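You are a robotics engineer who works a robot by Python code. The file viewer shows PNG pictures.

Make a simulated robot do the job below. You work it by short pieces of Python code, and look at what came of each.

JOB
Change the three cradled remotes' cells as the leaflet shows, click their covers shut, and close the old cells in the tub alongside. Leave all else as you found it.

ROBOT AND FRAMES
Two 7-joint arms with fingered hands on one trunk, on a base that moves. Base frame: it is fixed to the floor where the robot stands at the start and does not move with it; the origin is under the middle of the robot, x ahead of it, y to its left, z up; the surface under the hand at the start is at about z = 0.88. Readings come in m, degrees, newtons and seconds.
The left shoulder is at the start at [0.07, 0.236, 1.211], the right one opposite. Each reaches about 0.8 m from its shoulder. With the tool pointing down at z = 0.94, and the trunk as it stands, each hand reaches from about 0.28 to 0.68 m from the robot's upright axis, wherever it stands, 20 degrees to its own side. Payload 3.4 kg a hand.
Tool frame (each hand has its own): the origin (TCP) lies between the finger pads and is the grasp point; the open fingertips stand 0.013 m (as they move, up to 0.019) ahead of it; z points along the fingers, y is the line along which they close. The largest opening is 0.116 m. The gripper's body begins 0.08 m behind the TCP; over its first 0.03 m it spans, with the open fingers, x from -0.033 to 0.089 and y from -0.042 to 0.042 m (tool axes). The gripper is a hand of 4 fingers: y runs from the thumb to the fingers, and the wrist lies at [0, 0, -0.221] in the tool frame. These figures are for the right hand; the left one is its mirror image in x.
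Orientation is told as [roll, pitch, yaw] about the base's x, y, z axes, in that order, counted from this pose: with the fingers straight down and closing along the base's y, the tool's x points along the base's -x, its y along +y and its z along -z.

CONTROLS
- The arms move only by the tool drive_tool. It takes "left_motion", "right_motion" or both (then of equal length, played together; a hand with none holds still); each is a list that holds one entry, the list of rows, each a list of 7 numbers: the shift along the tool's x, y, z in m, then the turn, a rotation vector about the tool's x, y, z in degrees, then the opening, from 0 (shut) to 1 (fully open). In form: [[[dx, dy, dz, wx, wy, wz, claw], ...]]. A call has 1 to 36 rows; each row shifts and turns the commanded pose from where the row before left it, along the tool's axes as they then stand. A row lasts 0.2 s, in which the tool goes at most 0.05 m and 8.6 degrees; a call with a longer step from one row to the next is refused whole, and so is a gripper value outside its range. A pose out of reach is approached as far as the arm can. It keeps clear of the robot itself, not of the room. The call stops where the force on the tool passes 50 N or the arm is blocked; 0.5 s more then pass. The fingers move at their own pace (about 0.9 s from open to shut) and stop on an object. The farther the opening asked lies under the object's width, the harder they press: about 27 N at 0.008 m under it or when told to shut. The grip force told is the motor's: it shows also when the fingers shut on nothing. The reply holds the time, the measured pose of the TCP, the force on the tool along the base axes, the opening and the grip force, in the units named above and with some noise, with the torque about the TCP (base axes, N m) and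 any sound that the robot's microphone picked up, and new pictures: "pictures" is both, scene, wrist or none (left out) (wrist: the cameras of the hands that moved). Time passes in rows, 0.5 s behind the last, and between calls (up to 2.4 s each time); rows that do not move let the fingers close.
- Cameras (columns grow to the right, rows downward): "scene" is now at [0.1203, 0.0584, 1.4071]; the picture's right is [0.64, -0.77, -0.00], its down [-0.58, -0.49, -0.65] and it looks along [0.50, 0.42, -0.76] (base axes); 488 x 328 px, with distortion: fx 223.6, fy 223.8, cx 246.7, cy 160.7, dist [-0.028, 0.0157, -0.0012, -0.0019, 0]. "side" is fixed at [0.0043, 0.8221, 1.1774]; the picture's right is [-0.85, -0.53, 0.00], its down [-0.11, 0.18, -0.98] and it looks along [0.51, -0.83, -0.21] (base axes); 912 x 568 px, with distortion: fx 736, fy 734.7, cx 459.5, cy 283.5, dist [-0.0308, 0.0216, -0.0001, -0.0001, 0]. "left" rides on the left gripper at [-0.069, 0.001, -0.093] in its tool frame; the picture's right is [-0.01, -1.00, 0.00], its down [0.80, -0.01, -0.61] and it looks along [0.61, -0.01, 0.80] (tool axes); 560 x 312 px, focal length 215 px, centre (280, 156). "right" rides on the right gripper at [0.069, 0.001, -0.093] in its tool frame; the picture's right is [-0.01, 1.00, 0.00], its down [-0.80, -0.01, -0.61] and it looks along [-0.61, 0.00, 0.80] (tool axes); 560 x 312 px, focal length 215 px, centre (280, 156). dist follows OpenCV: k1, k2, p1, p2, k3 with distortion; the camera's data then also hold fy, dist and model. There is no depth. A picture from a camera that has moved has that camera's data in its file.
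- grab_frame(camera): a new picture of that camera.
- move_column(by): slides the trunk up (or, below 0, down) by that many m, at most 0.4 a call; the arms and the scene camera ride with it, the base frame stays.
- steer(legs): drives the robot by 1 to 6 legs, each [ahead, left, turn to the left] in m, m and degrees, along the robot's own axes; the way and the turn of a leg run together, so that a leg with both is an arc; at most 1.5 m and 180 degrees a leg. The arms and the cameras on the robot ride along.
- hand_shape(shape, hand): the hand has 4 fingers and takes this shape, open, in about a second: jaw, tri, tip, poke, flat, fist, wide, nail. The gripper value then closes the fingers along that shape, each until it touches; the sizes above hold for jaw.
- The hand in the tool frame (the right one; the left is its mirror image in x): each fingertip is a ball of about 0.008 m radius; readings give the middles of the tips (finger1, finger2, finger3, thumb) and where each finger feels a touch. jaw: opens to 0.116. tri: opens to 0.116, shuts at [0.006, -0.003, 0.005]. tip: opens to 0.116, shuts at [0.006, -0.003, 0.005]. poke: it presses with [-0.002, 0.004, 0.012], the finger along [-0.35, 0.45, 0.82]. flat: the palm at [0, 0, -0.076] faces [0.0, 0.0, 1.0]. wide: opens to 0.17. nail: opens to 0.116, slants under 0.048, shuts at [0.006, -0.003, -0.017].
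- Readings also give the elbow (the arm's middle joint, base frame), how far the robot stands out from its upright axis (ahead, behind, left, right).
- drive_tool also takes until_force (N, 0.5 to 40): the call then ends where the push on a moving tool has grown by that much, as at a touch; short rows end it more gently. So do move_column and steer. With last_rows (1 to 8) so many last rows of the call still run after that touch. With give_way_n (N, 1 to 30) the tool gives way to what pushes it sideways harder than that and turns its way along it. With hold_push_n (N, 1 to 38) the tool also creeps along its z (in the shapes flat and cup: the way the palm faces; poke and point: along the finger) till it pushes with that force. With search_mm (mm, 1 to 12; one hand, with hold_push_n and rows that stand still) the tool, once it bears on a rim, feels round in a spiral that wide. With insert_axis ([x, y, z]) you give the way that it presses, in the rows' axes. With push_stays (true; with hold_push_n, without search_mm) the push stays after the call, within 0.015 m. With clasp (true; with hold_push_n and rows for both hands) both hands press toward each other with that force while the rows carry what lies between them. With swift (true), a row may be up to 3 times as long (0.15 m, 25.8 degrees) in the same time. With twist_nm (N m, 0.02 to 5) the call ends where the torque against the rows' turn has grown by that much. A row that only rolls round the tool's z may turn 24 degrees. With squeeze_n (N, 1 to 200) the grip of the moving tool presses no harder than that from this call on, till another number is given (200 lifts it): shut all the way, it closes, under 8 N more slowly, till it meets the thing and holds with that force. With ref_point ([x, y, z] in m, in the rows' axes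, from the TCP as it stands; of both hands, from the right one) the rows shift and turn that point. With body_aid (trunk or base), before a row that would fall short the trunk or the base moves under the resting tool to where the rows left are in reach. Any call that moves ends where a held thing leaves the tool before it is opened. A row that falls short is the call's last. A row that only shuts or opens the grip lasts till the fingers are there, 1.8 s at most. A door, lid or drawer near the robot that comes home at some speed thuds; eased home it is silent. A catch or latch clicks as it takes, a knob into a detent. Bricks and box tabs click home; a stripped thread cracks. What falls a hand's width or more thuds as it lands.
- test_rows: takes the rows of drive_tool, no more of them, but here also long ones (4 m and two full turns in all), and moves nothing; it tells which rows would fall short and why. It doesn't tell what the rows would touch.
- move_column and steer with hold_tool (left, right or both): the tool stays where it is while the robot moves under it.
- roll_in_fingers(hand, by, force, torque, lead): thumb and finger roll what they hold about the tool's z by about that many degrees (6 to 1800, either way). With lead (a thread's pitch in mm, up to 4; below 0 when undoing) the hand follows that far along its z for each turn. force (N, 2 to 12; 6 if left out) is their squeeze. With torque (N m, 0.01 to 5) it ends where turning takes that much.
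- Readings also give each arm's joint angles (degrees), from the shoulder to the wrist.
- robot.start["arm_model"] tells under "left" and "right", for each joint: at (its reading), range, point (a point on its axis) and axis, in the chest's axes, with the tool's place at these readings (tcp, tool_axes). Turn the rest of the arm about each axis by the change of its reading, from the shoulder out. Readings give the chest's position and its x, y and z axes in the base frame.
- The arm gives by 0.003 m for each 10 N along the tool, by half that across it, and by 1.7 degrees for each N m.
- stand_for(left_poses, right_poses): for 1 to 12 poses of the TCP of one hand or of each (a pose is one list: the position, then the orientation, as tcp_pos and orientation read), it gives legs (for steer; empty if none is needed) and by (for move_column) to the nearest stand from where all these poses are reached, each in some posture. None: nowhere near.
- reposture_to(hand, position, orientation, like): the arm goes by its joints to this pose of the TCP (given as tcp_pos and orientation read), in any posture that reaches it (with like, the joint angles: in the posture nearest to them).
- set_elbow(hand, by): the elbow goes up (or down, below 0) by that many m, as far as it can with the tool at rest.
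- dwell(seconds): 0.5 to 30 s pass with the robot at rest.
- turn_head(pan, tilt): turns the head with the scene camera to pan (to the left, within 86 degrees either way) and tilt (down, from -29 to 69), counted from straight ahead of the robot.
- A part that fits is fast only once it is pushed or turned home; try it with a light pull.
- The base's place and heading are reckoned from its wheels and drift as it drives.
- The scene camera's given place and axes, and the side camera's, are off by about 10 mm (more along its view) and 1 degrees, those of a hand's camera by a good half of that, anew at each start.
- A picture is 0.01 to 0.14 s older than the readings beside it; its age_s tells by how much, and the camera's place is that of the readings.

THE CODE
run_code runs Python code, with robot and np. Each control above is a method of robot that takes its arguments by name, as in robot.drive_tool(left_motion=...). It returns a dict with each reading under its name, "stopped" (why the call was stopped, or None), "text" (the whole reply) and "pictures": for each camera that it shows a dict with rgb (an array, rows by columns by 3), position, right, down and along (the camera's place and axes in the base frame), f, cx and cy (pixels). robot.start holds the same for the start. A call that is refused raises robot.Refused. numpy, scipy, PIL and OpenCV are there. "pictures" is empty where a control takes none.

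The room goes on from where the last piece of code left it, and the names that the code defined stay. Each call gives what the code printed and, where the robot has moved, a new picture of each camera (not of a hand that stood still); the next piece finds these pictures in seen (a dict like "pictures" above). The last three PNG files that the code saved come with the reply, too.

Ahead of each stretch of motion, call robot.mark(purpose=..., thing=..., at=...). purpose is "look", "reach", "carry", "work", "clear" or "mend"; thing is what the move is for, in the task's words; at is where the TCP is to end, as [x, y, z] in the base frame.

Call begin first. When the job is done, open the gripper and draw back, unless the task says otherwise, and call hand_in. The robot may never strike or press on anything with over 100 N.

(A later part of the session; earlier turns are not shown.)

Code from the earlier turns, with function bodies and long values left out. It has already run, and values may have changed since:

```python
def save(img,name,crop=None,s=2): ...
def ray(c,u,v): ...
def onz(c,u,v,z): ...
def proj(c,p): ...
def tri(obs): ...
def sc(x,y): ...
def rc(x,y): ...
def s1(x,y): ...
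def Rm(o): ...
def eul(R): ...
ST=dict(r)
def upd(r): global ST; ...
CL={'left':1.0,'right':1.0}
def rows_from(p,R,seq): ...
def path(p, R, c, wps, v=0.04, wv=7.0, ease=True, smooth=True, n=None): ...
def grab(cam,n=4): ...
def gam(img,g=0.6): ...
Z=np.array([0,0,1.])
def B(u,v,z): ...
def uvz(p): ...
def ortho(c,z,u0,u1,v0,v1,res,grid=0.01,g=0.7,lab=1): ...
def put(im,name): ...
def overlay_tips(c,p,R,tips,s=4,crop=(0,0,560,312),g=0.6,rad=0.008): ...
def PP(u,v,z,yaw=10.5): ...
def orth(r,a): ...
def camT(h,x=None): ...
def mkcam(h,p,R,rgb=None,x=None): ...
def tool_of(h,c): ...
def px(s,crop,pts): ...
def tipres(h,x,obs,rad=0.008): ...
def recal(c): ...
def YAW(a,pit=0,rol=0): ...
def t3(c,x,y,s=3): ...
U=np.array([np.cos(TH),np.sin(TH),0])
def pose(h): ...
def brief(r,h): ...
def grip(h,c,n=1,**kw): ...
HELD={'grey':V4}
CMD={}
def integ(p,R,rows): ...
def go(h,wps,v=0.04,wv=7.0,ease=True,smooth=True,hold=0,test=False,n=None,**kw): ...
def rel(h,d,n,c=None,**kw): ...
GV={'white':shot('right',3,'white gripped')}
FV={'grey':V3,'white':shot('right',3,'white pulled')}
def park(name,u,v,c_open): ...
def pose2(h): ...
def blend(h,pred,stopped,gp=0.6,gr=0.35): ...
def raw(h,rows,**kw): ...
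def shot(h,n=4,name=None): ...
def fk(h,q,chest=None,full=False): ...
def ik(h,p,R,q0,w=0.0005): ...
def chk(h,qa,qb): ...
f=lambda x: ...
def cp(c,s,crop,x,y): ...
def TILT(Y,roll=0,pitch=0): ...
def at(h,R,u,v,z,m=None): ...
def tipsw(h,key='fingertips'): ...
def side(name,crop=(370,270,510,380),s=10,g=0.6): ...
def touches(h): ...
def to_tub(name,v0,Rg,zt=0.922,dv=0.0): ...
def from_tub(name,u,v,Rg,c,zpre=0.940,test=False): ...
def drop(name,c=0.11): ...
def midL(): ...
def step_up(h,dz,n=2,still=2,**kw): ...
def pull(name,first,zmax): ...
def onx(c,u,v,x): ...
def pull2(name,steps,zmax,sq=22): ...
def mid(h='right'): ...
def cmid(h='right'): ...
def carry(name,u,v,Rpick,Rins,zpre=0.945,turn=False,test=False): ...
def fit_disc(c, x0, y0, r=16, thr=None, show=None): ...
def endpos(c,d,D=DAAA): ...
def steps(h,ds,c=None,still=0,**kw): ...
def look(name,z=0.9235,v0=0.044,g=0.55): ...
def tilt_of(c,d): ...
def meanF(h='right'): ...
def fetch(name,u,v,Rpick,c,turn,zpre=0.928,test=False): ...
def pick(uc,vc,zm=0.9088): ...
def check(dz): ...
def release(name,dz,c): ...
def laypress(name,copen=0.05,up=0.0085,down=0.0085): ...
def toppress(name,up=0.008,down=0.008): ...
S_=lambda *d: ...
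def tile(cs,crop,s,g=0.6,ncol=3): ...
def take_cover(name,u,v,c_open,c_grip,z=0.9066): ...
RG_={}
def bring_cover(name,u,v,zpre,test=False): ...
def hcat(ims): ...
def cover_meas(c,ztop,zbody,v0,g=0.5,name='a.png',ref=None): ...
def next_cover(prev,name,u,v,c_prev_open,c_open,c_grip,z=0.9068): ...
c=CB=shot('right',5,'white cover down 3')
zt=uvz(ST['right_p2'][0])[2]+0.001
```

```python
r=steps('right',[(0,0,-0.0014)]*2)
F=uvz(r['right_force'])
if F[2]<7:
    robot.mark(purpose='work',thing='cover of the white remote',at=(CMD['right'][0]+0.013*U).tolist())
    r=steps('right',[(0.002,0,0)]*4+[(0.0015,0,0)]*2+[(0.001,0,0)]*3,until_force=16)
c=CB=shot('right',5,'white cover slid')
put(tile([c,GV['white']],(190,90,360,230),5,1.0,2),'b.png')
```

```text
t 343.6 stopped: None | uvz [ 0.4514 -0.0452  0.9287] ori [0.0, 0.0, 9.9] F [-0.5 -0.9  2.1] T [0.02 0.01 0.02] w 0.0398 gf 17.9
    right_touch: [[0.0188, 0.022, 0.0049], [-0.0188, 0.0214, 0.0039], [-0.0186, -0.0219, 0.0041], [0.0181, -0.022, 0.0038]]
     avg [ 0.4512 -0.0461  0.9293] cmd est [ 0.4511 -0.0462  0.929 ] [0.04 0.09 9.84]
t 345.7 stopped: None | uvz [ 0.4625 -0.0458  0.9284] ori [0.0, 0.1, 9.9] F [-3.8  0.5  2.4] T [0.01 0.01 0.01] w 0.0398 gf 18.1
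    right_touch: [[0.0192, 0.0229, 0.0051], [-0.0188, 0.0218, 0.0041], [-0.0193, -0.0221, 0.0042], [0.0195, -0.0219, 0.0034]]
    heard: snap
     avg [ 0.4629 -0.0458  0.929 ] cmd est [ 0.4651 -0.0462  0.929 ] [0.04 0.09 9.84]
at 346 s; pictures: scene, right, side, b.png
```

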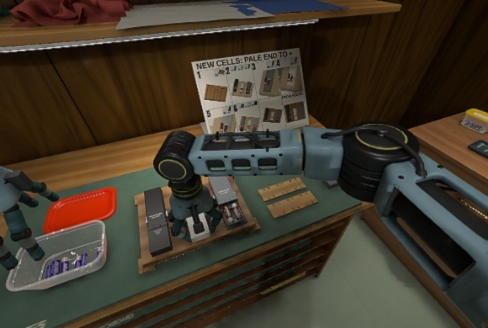

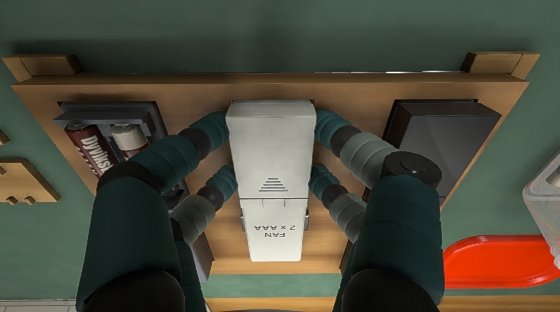

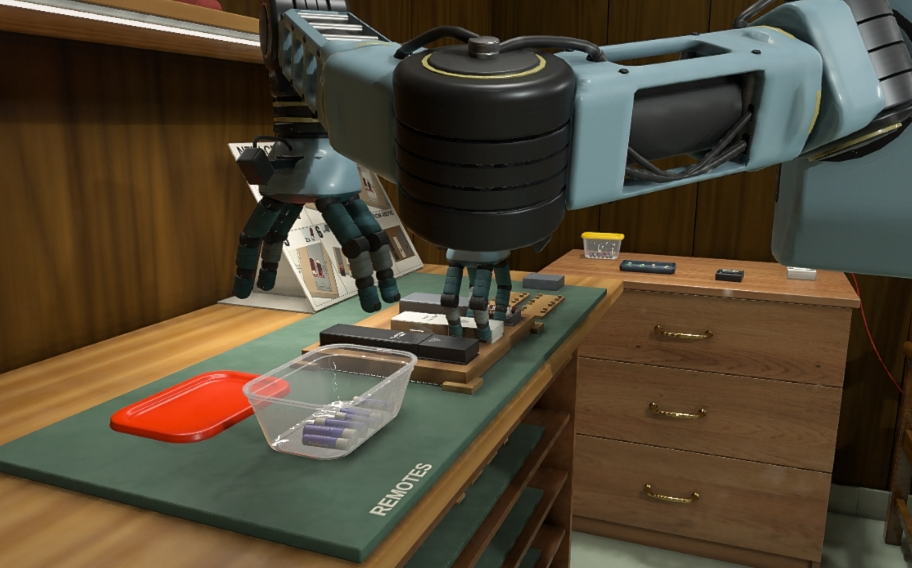

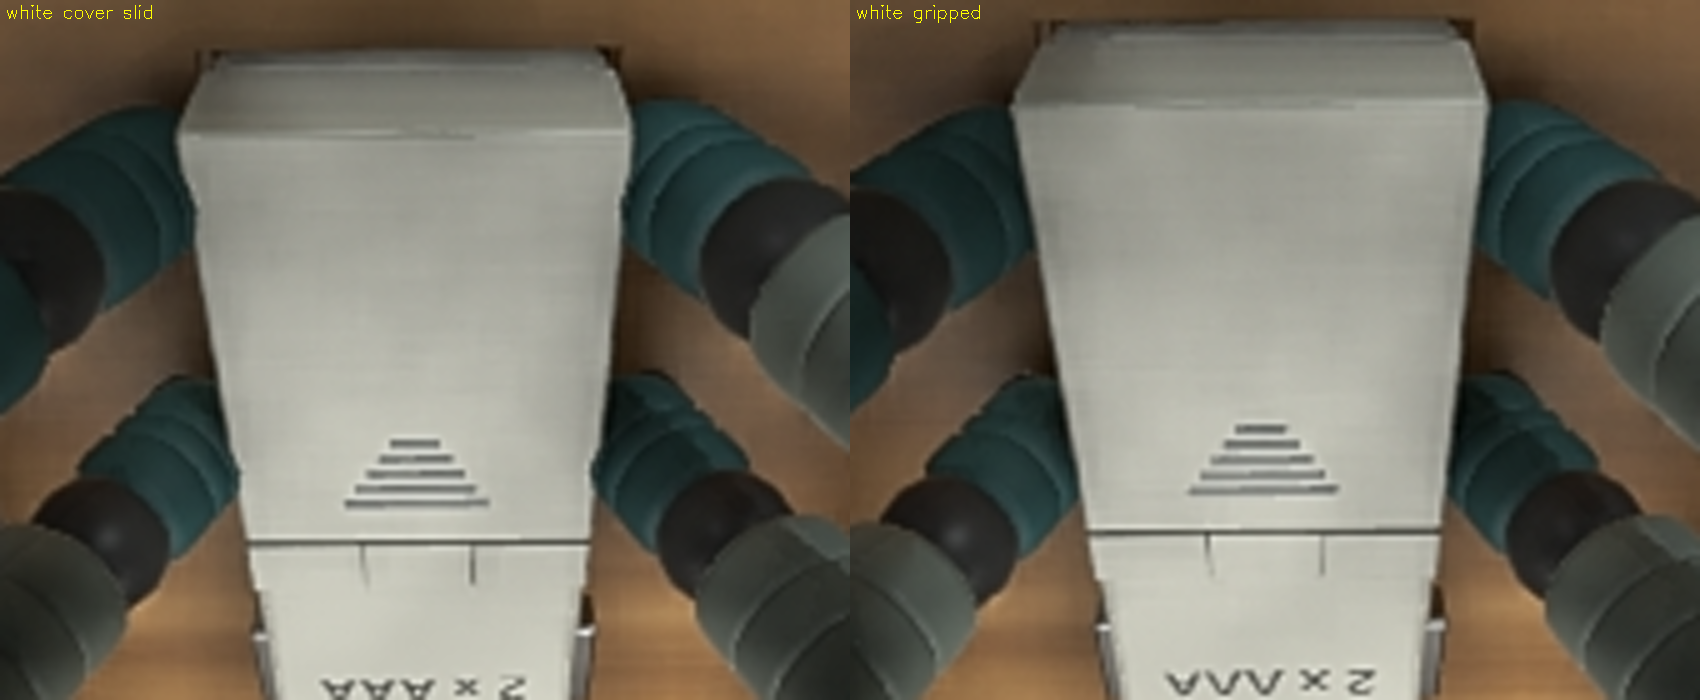

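```python
r=steps('right',[(-0.0016,0,0.0003),(-0.0012,0,0)],still=3); F=meanF(); print(F)
if 'pop' not in r['text'] and F[0]>0.4:
    RG_['grey']=next_cover('white','grey',0.488,-0.4598,0.49,0.57,0.36)
    if RG_['grey'] is not None: put(tile([RG_['grey'],HELD['grey'],FV['grey']],(140,0,420,220),2.2,0.7),'a.png')
    side('s.png',(380,290,520,380),7)
```

```text
t 346.8 stopped: None | uvz [ 0.4624 -0.0457  0.9284] ori [0.0, 0.0, 9.9] F [-0.6 -0.6  2.7] T [-0.02 -0.03  0.02] w 0.0398 gf 18.6
    right_touch: [[0.0191, 0.0217, 0.0042], [-0.0192, 0.0218, 0.0037], [-0.019, -0.0219, 0.0033], [0.0191, -0.022, 0.0038]]
     avg [ 0.4628 -0.0457  0.929 ] cmd est [ 0.4623 -0.0462  0.9293] [0.04 0.09 9.84]
[-0.7  -0.56  2.04]
at 347 s; pictures: scene, side
```

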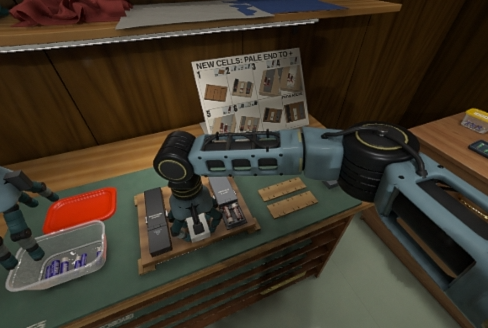

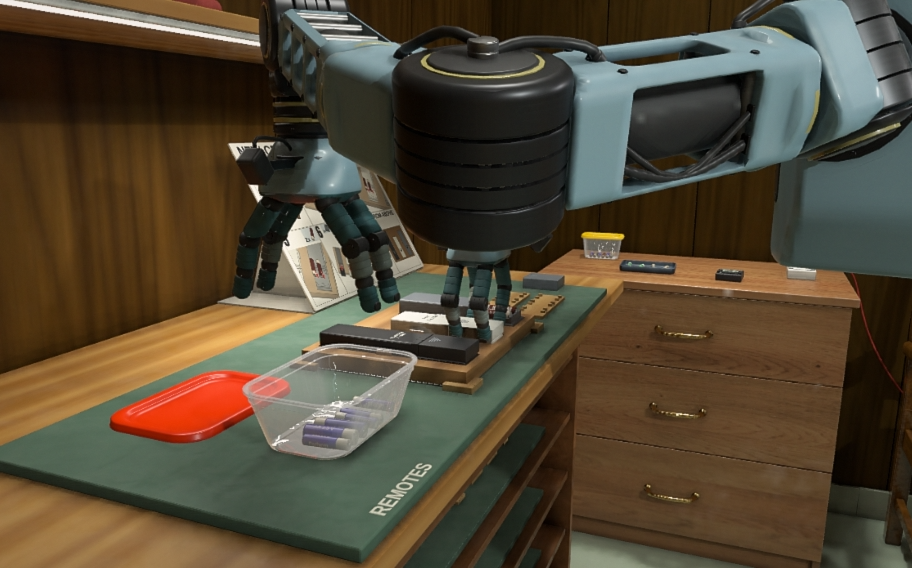

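```python
r=steps('right',[(-0.0007,0,0)],still=3); F=meanF(); print(F)
if 'pop' not in r['text'] and F[0]>0.3:
    RG_['grey']=next_cover('white','grey',0.488,-0.4598,0.49,0.57,0.36)
    if RG_['grey'] is not None: put(tile([RG_['grey'],HELD['grey'],FV['grey']],(140,0,420,220),2.2,0.7),'a.png')
    side('s.png',(380,290,520,380),7)
```

```text
t 347.7 stopped: None | uvz [ 0.4623 -0.0458  0.9283] ori [0.0, 0.0, 9.9] F [1.  1.6 4.3] T [-0.06 -0.01 -0.01] w 0.0398 gf 17.7
    right_touch: [[0.0192, 0.0223, 0.0052], [-0.0186, 0.0216, 0.0033], [-0.0186, -0.0221, 0.0037], [0.0182, -0.0218, 0.0041]]
     avg [ 0.4618 -0.0462  0.9293] cmd est [ 0.4616 -0.0462  0.9293] [0.04 0.09 9.84]
[0.42 0.04 3.56]
t 349.1 stopped: None | uvz [ 0.4623 -0.0456  0.9287] ori [0.0, 0.0, 9.9] F [-0.3 -0.6 -1.3] T [ 0.03  0.04 -0.01] w 0.0563 gf 0.0
     avg [ 0.4617 -0.046   0.9297] cmd est [ 0.4616 -0.0461  0.9294] [0.03 0.09 9.85]
17 rows every row is in reach
right fingertips at the last pose, as now bent (base frame): [[0.534, -0.335, 0.9], [0.572, -0.33, 0.902], [0.584, -0.401, 0.902], [0.547, -0.407, 0.901]]
t 353.7 stopped: None | uvz [ 0.4882 -0.458   0.9054] ori [0.1, 0.0, 9.9] F [ 0.3  0.7 -0.2] T [ 0.02  0.03 -0.02] w 0.0641 gf 0.1
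     avg [ 0.4878 -0.4584  0.9057] cmd est [ 0.4878 -0.4588  0.906 ] [0.05 0.02 9.9 ]
t 354.8 stopped: None | uvz [ 0.4886 -0.4583  0.9064] ori [0.1, 0.0, 9.9] F [-0.1  0.4  0.6] T [ 0.02 -0.01 -0.02] w 0.0474 gf 18.0
    right_touch: [[0.0185, 0.0261, 0.0056], [-0.0194, 0.026, 0.0041], [-0.0177, -0.0258, 0.0037], [0.0191, -0.0271, 0.0045]]
     avg [ 0.4883 -0.4588  0.9067] cmd est [ 0.4879 -0.4588  0.9062] [0.05 0.03 9.9 ]
   f1 touch [ 0.4698 -0.4327  0.9012] tip [ 0.4694 -0.4281  0.9008] rel mm [ 0.4 -4.6  0.4]
   f2 touch [ 0.5077 -0.4328  0.9026] tip [ 0.5066 -0.4275  0.9033] rel mm [ 1.1 -5.3 -0.7]
   f3 touch [ 0.5059 -0.4846  0.9029] tip [ 0.5065 -0.4897  0.9031] rel mm [-0.6  5.1 -0.2]
   th touch [ 0.4691 -0.4859  0.9022] tip [ 0.4701 -0.4909  0.9023] rel mm [-1.   5.  -0.1]
at 355 s; pictures: scene, right, side, a.png, s.png
```

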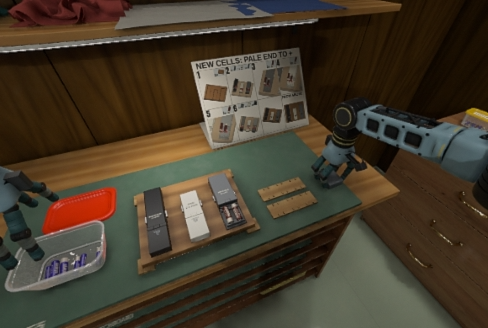

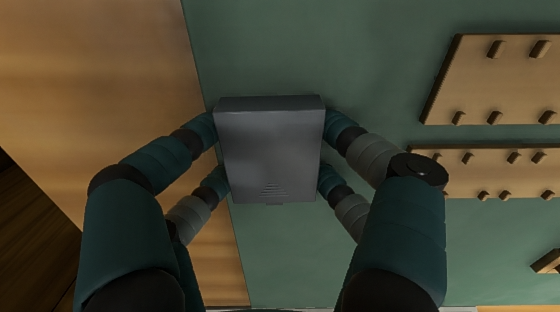

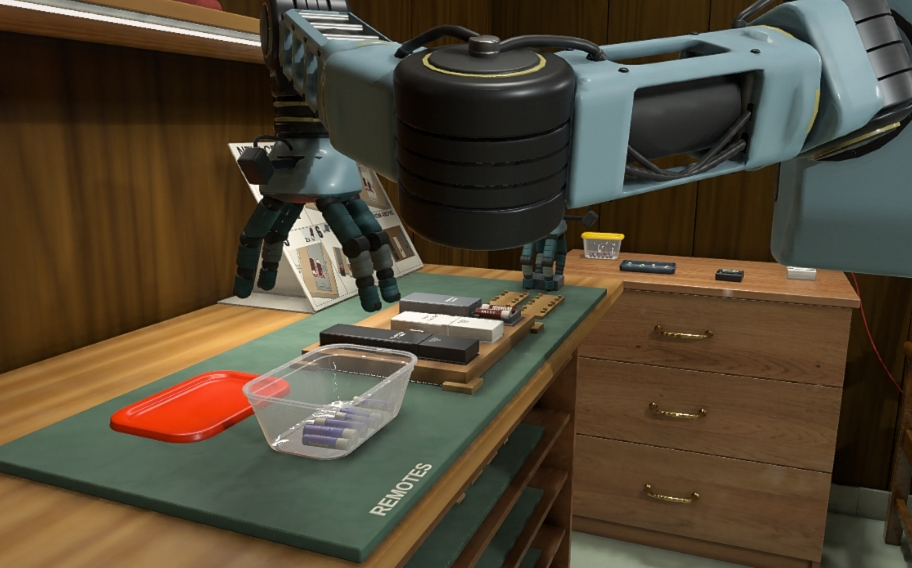

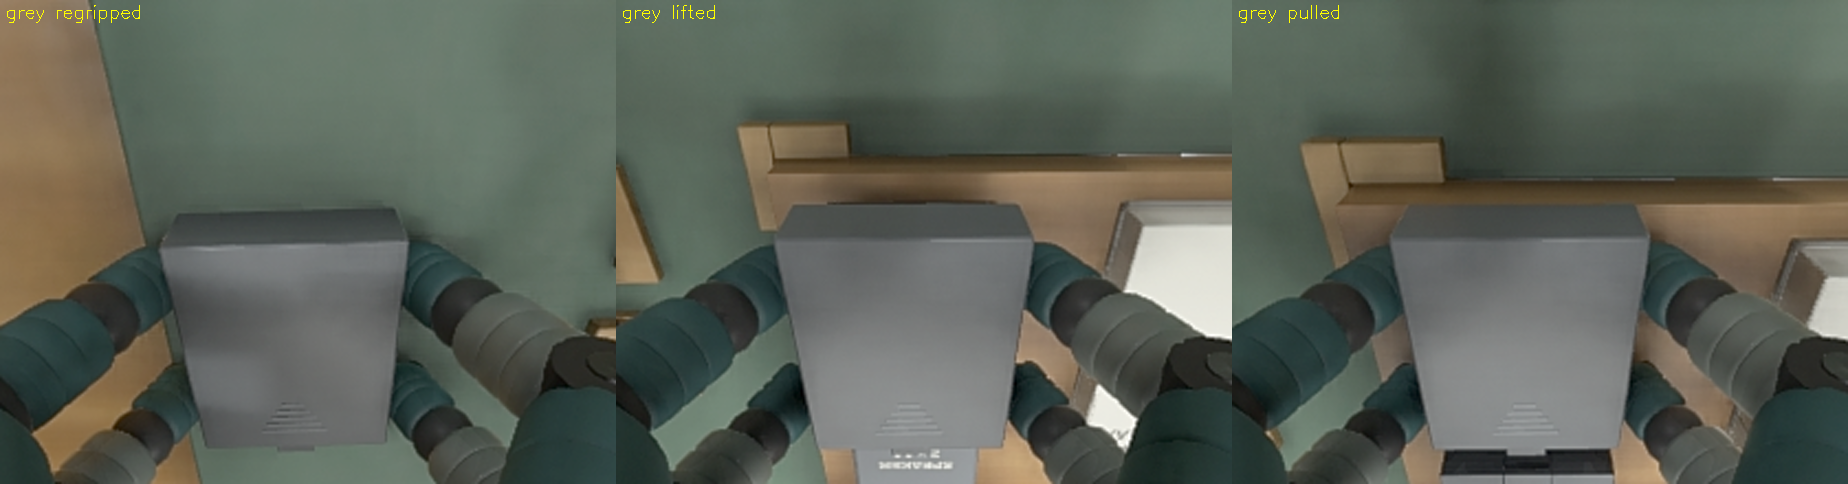

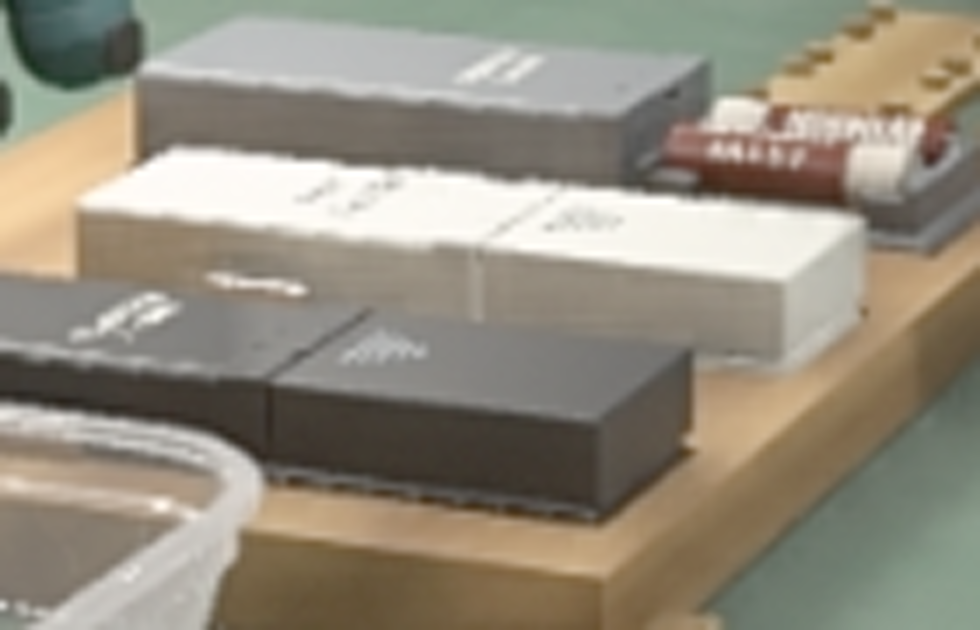

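```python
r=bring_cover('grey',0.4535,-0.137,0.9445)
c=CB=shot('right',6,'grey cover over bay')
zt=uvz(ST['right_p2'][0])[2]+0.0052
cover_meas(CB,zt,0.9355,-0.136,g=0.8)
put(tile([c,FV['grey']],(200,85,340,225),6,0.7,2),'b.png')
```

```text
t 358.5 stopped: None | uvz [ 0.4522 -0.1378  0.9447] ori [0.0, -0.1, 9.8] F [-0.   0.3 -0.9] T [-0.02 -0.02 -0.01] w 0.0474 gf 18.5
    right_touch: [[0.0179, 0.0257, 0.0049], [-0.0195, 0.0266, 0.0037], [-0.0183, -0.0258, 0.0043], [0.0187, -0.0269, 0.0034]]
     avg [ 0.4522 -0.1384  0.9454] cmd est [ 0.4526 -0.138   0.9451] [ 0.01 -0.02  9.86]
at 358 s; pictures: scene, right, side, a.png, b.png
```

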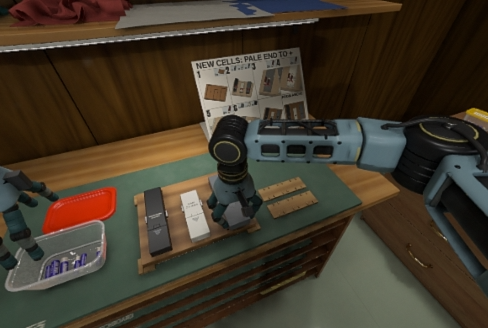

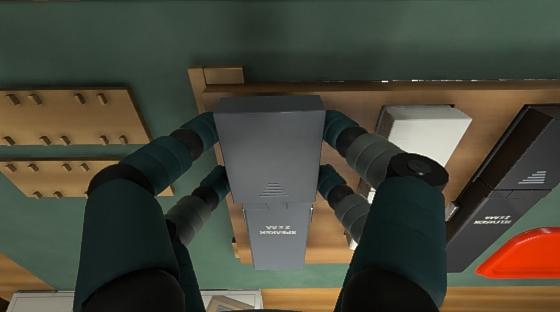

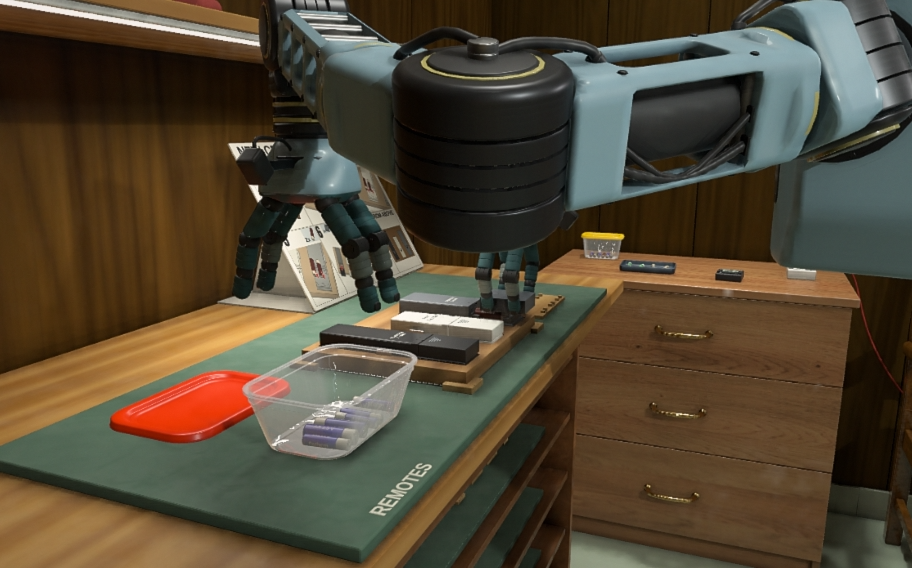

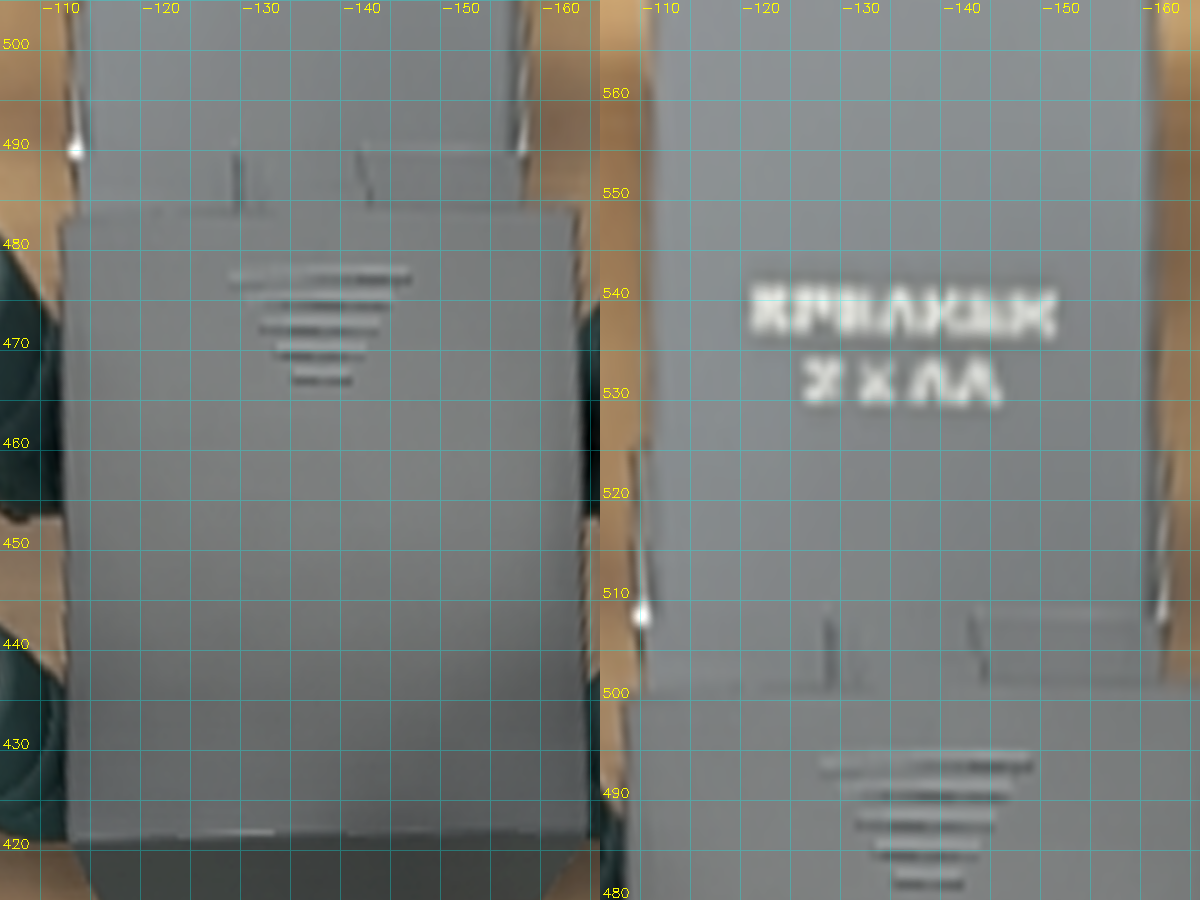

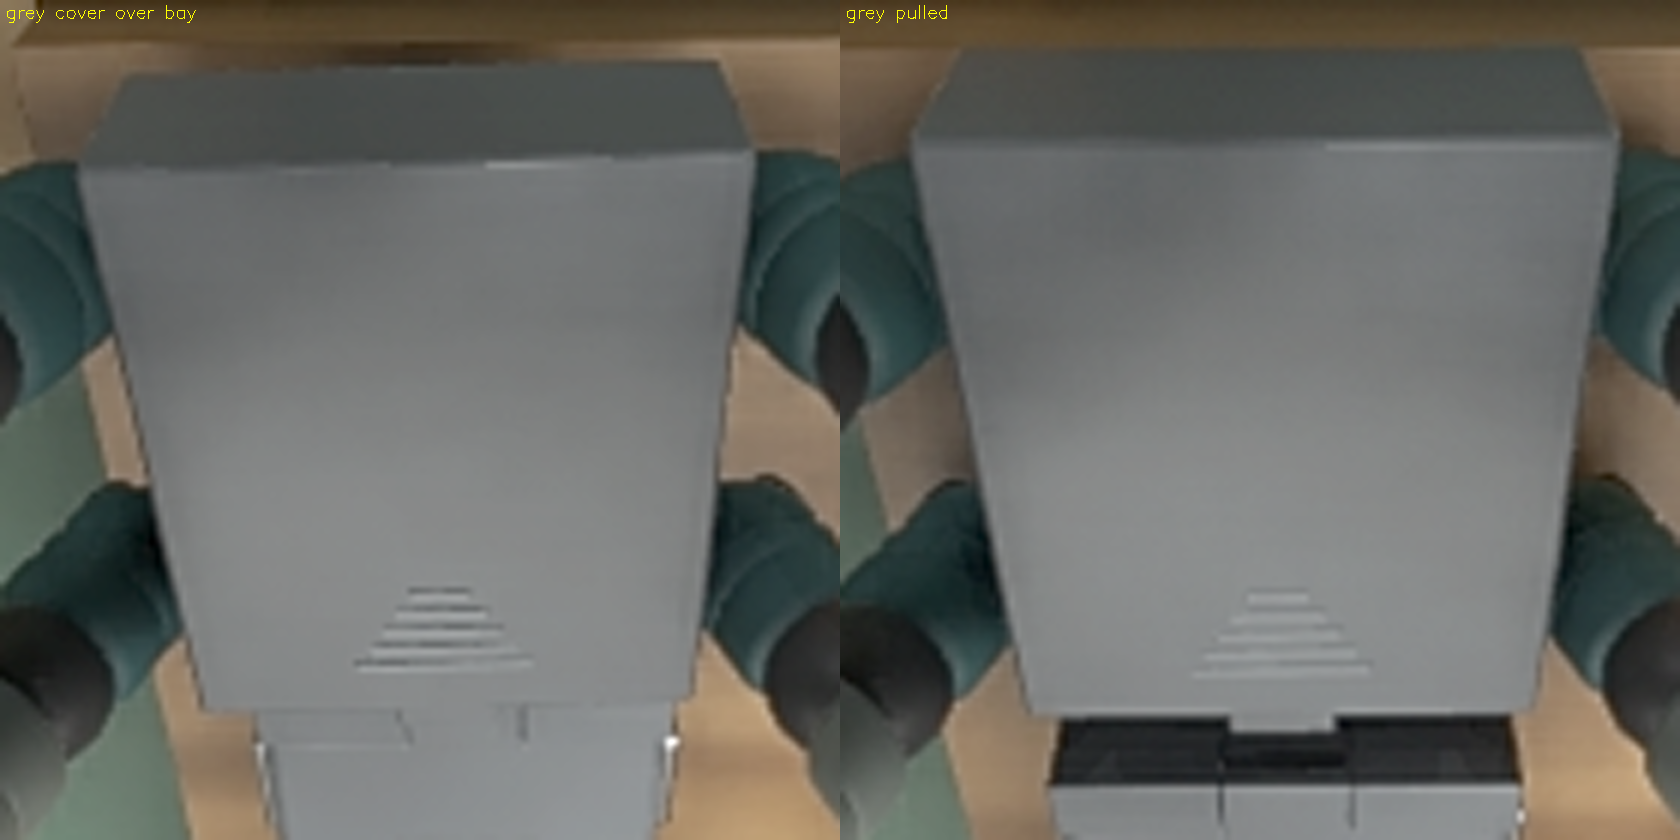

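```python
p,R=CMD['right']; wz=R.T@Z*(-0.95)
r=raw('right',[[*(R.T@B(0.0025,0.001,-0.001)),*wz,CL['right']],[*(R.T@B(0.002,0.0007,-0.0015)),0,0,0,CL['right']],[*(R.T@B(0,0,-0.001)),0,0,0,CL['right']]])
c=CB=shot('right',6,'grey cover over bay 2')
def cover_meas(c,ztop,zbody,v0,g=0.5,name='a.png',hw=0.034):
    a=ortho(c,ztop,0.415,0.505,v0-hw,v0+hw,0.0001,0.005,g,2)
    b=ortho(c,zbody,0.48,0.57,v0-hw,v0+hw,0.0001,0.005,g,2)
    put(hcat([a,b]),name)
zt=uvz(ST['right_p2'][0])[2]+0.0052
cover_meas(CB,zt,0.9355,-0.136,g=0.8)
```

```text
t 359.4 stopped: None | uvz [ 0.4576 -0.1371  0.9405] ori [-0.1, 0.0, 8.7] F [ 0.1  0.3 -0.5] T [-0.03 -0.    0.02] w 0.0474 gf 18.3
    right_touch: [[0.018, 0.0263, 0.0048], [-0.0191, 0.0264, 0.0043], [-0.0177, -0.0264, 0.0042], [0.0199, -0.0273, 0.0037]]
     avg [ 0.4572 -0.1375  0.9408] cmd est [ 0.4571 -0.1368  0.9413] [0.   0.01 8.85]
at 359 s; pictures: scene, right, side, a.png
```

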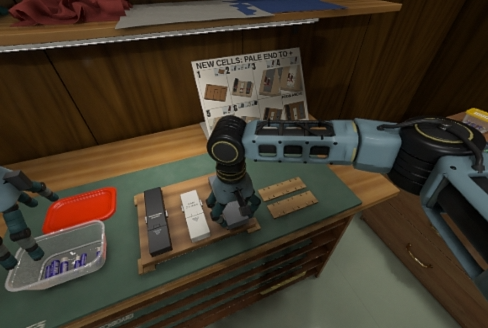

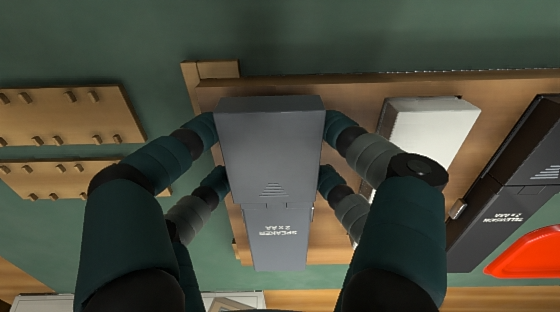

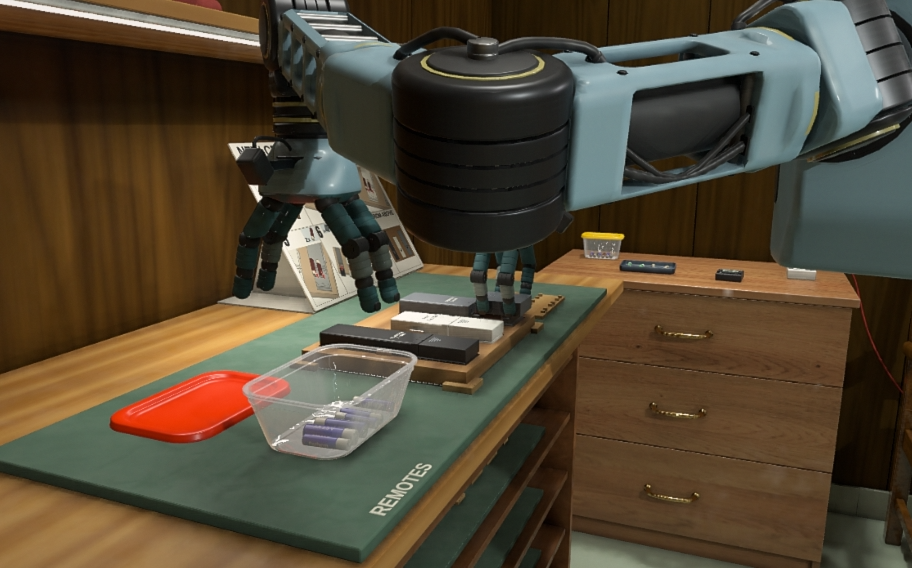

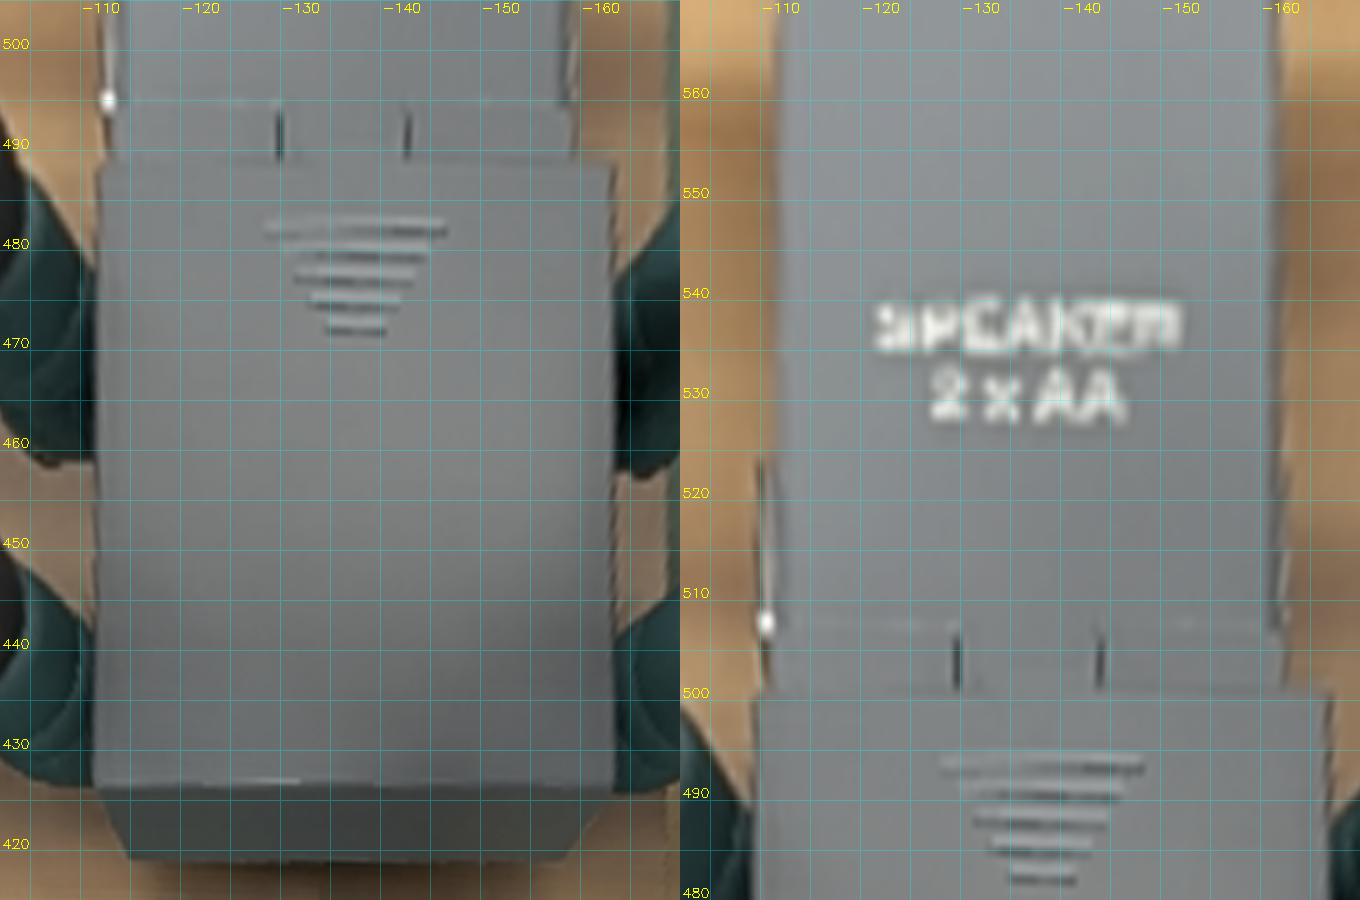

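```python
robot.mark(purpose="carry", thing="grey cover", at=[float(x) for x in B(0.4572,-0.1367,0.929)])
r=steps('right',[(0,0.0007,0)]+[(0,0,-0.0016)]*7,until_force=3)
print(r['text'] if isinstance(r,dict) and 'text' in r else r)
print(uvz(pose('right')[0]))
```

```text
t 361.4 stopped: None | uvz [ 0.4579 -0.1354  0.9301] ori [-0.1, 0.0, 8.7] F [ 1.1 -1.5  1.1] T [ 0.03 -0.07 -0.02] w 0.0474 gf 18.4
    right_touch: [[0.0181, 0.0259, 0.0049], [-0.0189, 0.0264, 0.0039], [-0.0175, -0.0254, 0.004], [0.0185, -0.0267, 0.0033]]
     avg [ 0.4577 -0.1352  0.9304] cmd est [ 0.4574 -0.1358  0.9302] [-0.01  0.01  8.81]
time: 361.4
left_tcp_pos: [0.4667, 0.3259, 1.0283]
left_orientation: [0.1, 0.3, 100.0]
left_force: [-0.5, -0.1, 0.1]
left_torque: [-0.03, -0.03, 0.02]
left_grip_width: 0.1153
left_grasp_force: 0.2
left_shape: nail
left_fingertips: [[-0.019, 0.0666, 0.004], [0.0194, 0.066, 0.0057], [0.0191, -0.0657, 0.0046], [-0.0188, -0.0659, 0.0042]]
left_joint angles: [65.4, 62.8, -52.1, 102.6, -97.6, 107.3, 45.0]
left_elbow: [0.2107, 0.4693, 1.1654]
right_tcp_pos: [0.4744, -0.0546, 0.9301]
right_orientation: [-0.1, 0.0, 8.7]
right_force: [1.3, -1.3, 1.1]
right_torque: [0.04, -0.06, -0.02]
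right_grip_width: 0.0474
right_grasp_force: 18.4
right_shape: jaw
right_fingertips: [[0.0189, 0.0307, 0.006], [-0.0183, 0.0313, 0.0034], [-0.0183, -0.0309, 0.0035], [0.0181, -0.0321, 0.0044]]
right_touch: [[0.0181, 0.0259, 0.0049], [-0.0189, 0.0264, 0.0039], [-0.0175, -0.0254, 0.004], [0.0185, -0.0267, 0.0033]]
right_joint angles: [85.8, 24.4, -94.8, 91.6, 85.8, -83.5, -31.2]
right_elbow: [0.3285, -0.3236, 1.1873]
right joints allow a turn about the tool's z of: [200.0, -140.0]
trunk travel left (down, up): [-0.717, 0.223]
robot x, y, heading: [0.0016, -0.0006, 0.0]
stands out: [0.547, 0.263, 0.543, 0.385]
chest position: [0.0029, 0.0005, 1.2089]
chest axes: [[1.0, 0.0, -0.0029], [0.0, 1.0, -0.0008], [0.0029, 0.0008, 1.0]]
head pan, tilt: [-12.1, 42.0]
[ 0.4579 -0.1354  0.9301]
at 361 s; pictures: scene, right, side
```

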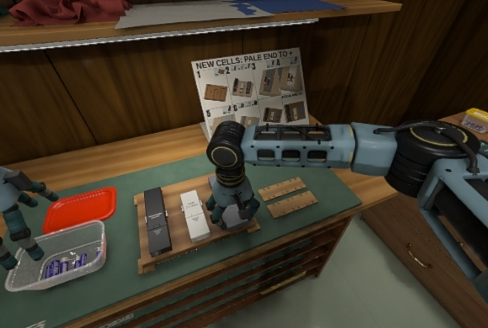

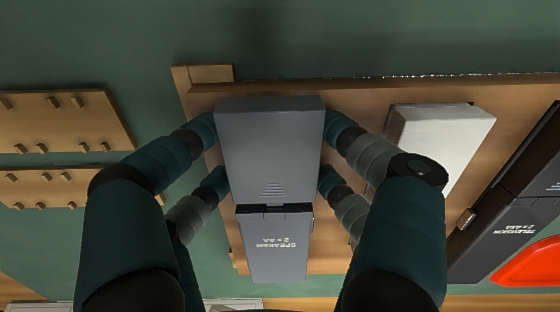

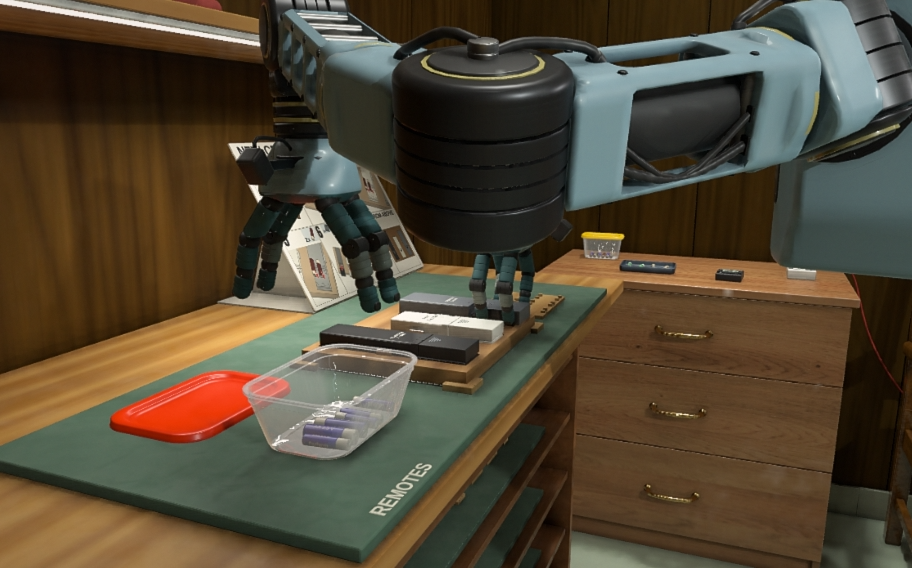

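```python
c=shot('right',3,'g1')
print(cover_meas(c,0.9353,0.9355,-0.136,g=0.8))
```

```text
None
at 361 s; pictures: a.png
```

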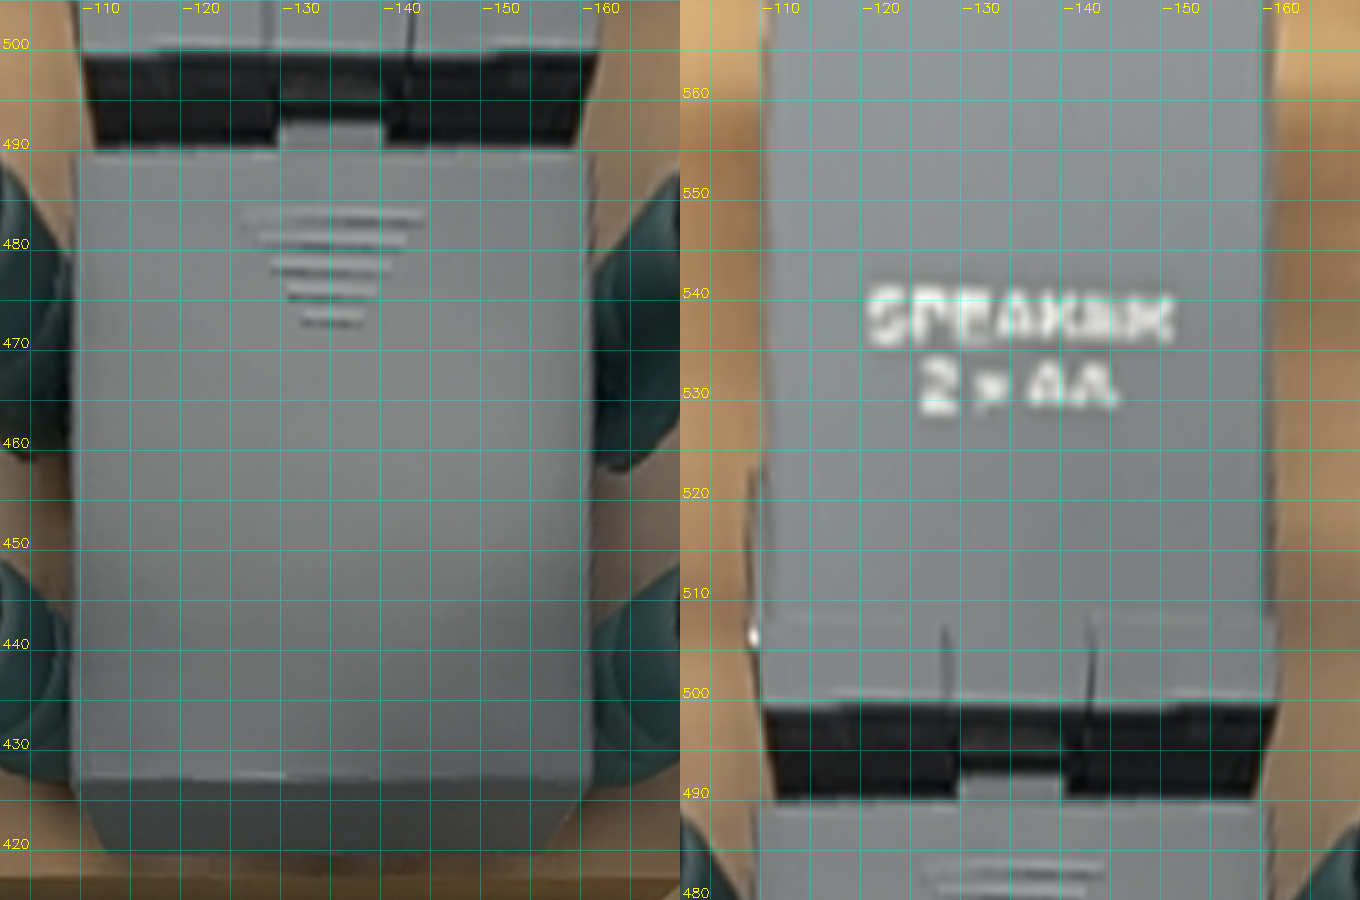

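```python
robot.mark(purpose="work", thing="grey cover", at=[float(x) for x in B(0.470,-0.1362,0.929)])
r=steps('right',[(0,-0.0004,-0.0006),(0,-0.0002,-0.0006)],still=2)
print(meanF('right'))
r=steps('right',[(0.002,0,0)]*4+[(0.0015,0,0)]*2+[(0.001,0,0)]*3,until_force=16)
print([l for l in r['text'].split('\n') if 'sound' in l or 'heard' in l or 'snap' in l])
```

```text
t 362.2 stopped: None | uvz [ 0.4577 -0.1357  0.9298] ori [0.1, -0.1, 8.8] F [0.8 0.9 3.1] T [ 0.06 -0.04  0.04] w 0.0475 gf 17.7
    right_touch: [[0.0183, 0.0267, 0.0048], [-0.0191, 0.026, 0.0039], [-0.0184, -0.0262, 0.0045], [0.0193, -0.027, 0.0033]]
     avg [ 0.4572 -0.1362  0.9296] cmd est [ 0.4574 -0.1364  0.929 ] [-0.01  0.01  8.81]
[0.47 0.52 3.2 ]
t 364.4 stopped: None | uvz [ 0.467  -0.1358  0.9288] ori [-0.1, 0.2, 8.9] F [-11.4   1.1   3.6] T [0.06 0.01 0.  ] w 0.0475 gf 18.3
    right_touch: [[0.0181, 0.0256, 0.0046], [-0.0185, 0.0264, 0.0036], [-0.0174, -0.026, 0.0049], [0.0186, -0.0268, 0.0038]]
    heard: snap
     avg [ 0.4669 -0.1366  0.9291] cmd est [ 0.4714 -0.1364  0.929 ] [-0.01  0.01  8.81]
['heard: snap']
at 364 s; pictures: scene, right, side
```

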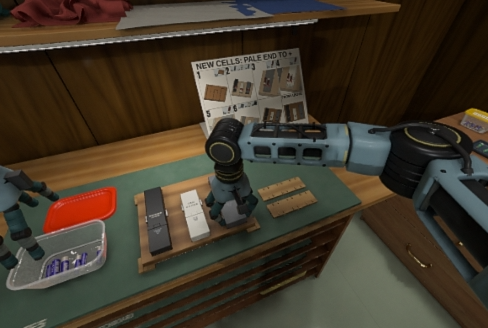

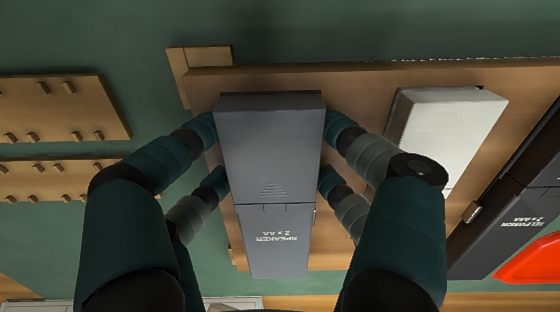

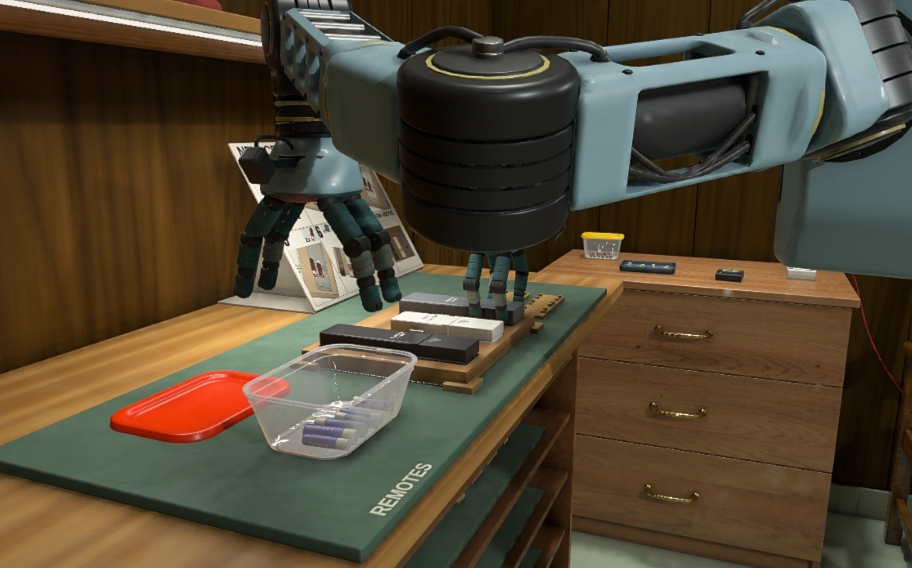

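```python
robot.mark(purpose="work", thing="grey cover (light check pull)", at=[float(x) for x in B(0.466,-0.1364,0.9295)])
r=steps('right',[(-0.002,0,0.0003),(-0.0015,0,0.0003),(-0.001,0,0),(-0.0008,0,0)],still=3)
print(meanF('right'))
```

```text
t 365.9 stopped: None | uvz [ 0.4666 -0.1359  0.9287] ori [0.1, -0.1, 8.8] F [0.6 1.9 3. ] T [ 0.05 -0.03  0.01] w 0.0475 gf 18.3
    right_touch: [[0.0186, 0.0259, 0.0043], [-0.0193, 0.0255, 0.0042], [-0.018, -0.0267, 0.0041], [0.0194, -0.0269, 0.004]]
     avg [ 0.4669 -0.1366  0.9293] cmd est [ 0.4661 -0.1364  0.9296] [-0.01  0.01  8.81]
[-0.36  1.15  3.7 ]
at 366 s; pictures: scene, side
```

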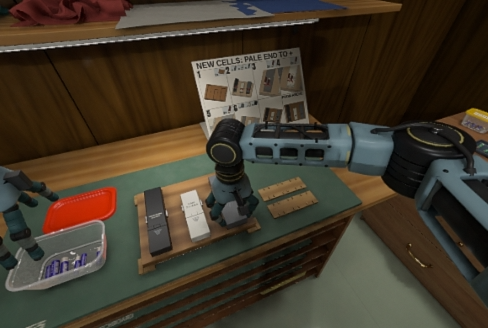

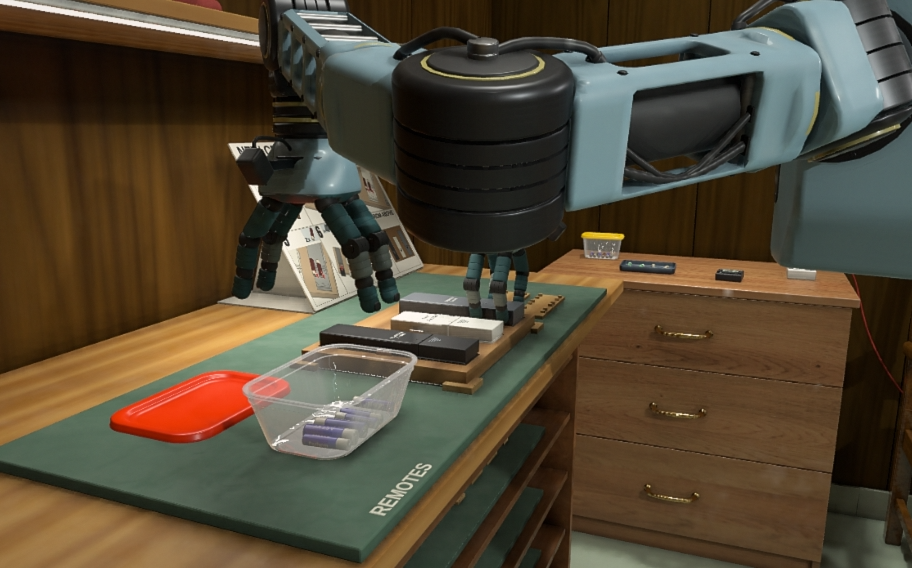

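```python
r=steps('right',[(-0.0009,0,0.0002)],still=3)
print(meanF('right'))
c=shot('right',3,'g2')
cover_meas(c,0.9353,0.9355,-0.136,g=0.8)
```

```text
t 366.8 stopped: None | uvz [ 0.4665 -0.1359  0.9287] ori [0.1, -0.2, 8.8] F [4.2 1.1 3.2] T [ 0.03 -0.05 -0.03] w 0.0475 gf 18.2
    right_touch: [[0.0177, 0.0258, 0.0054], [-0.0182, 0.0261, 0.004], [-0.0178, -0.0255, 0.0039], [0.019, -0.0272, 0.0036]]
     avg [ 0.4668 -0.1366  0.9292] cmd est [ 0.4652 -0.1364  0.9298] [-0.01  0.01  8.81]
[3.35 1.36 3.76]
at 367 s; pictures: scene, side, a.png
```

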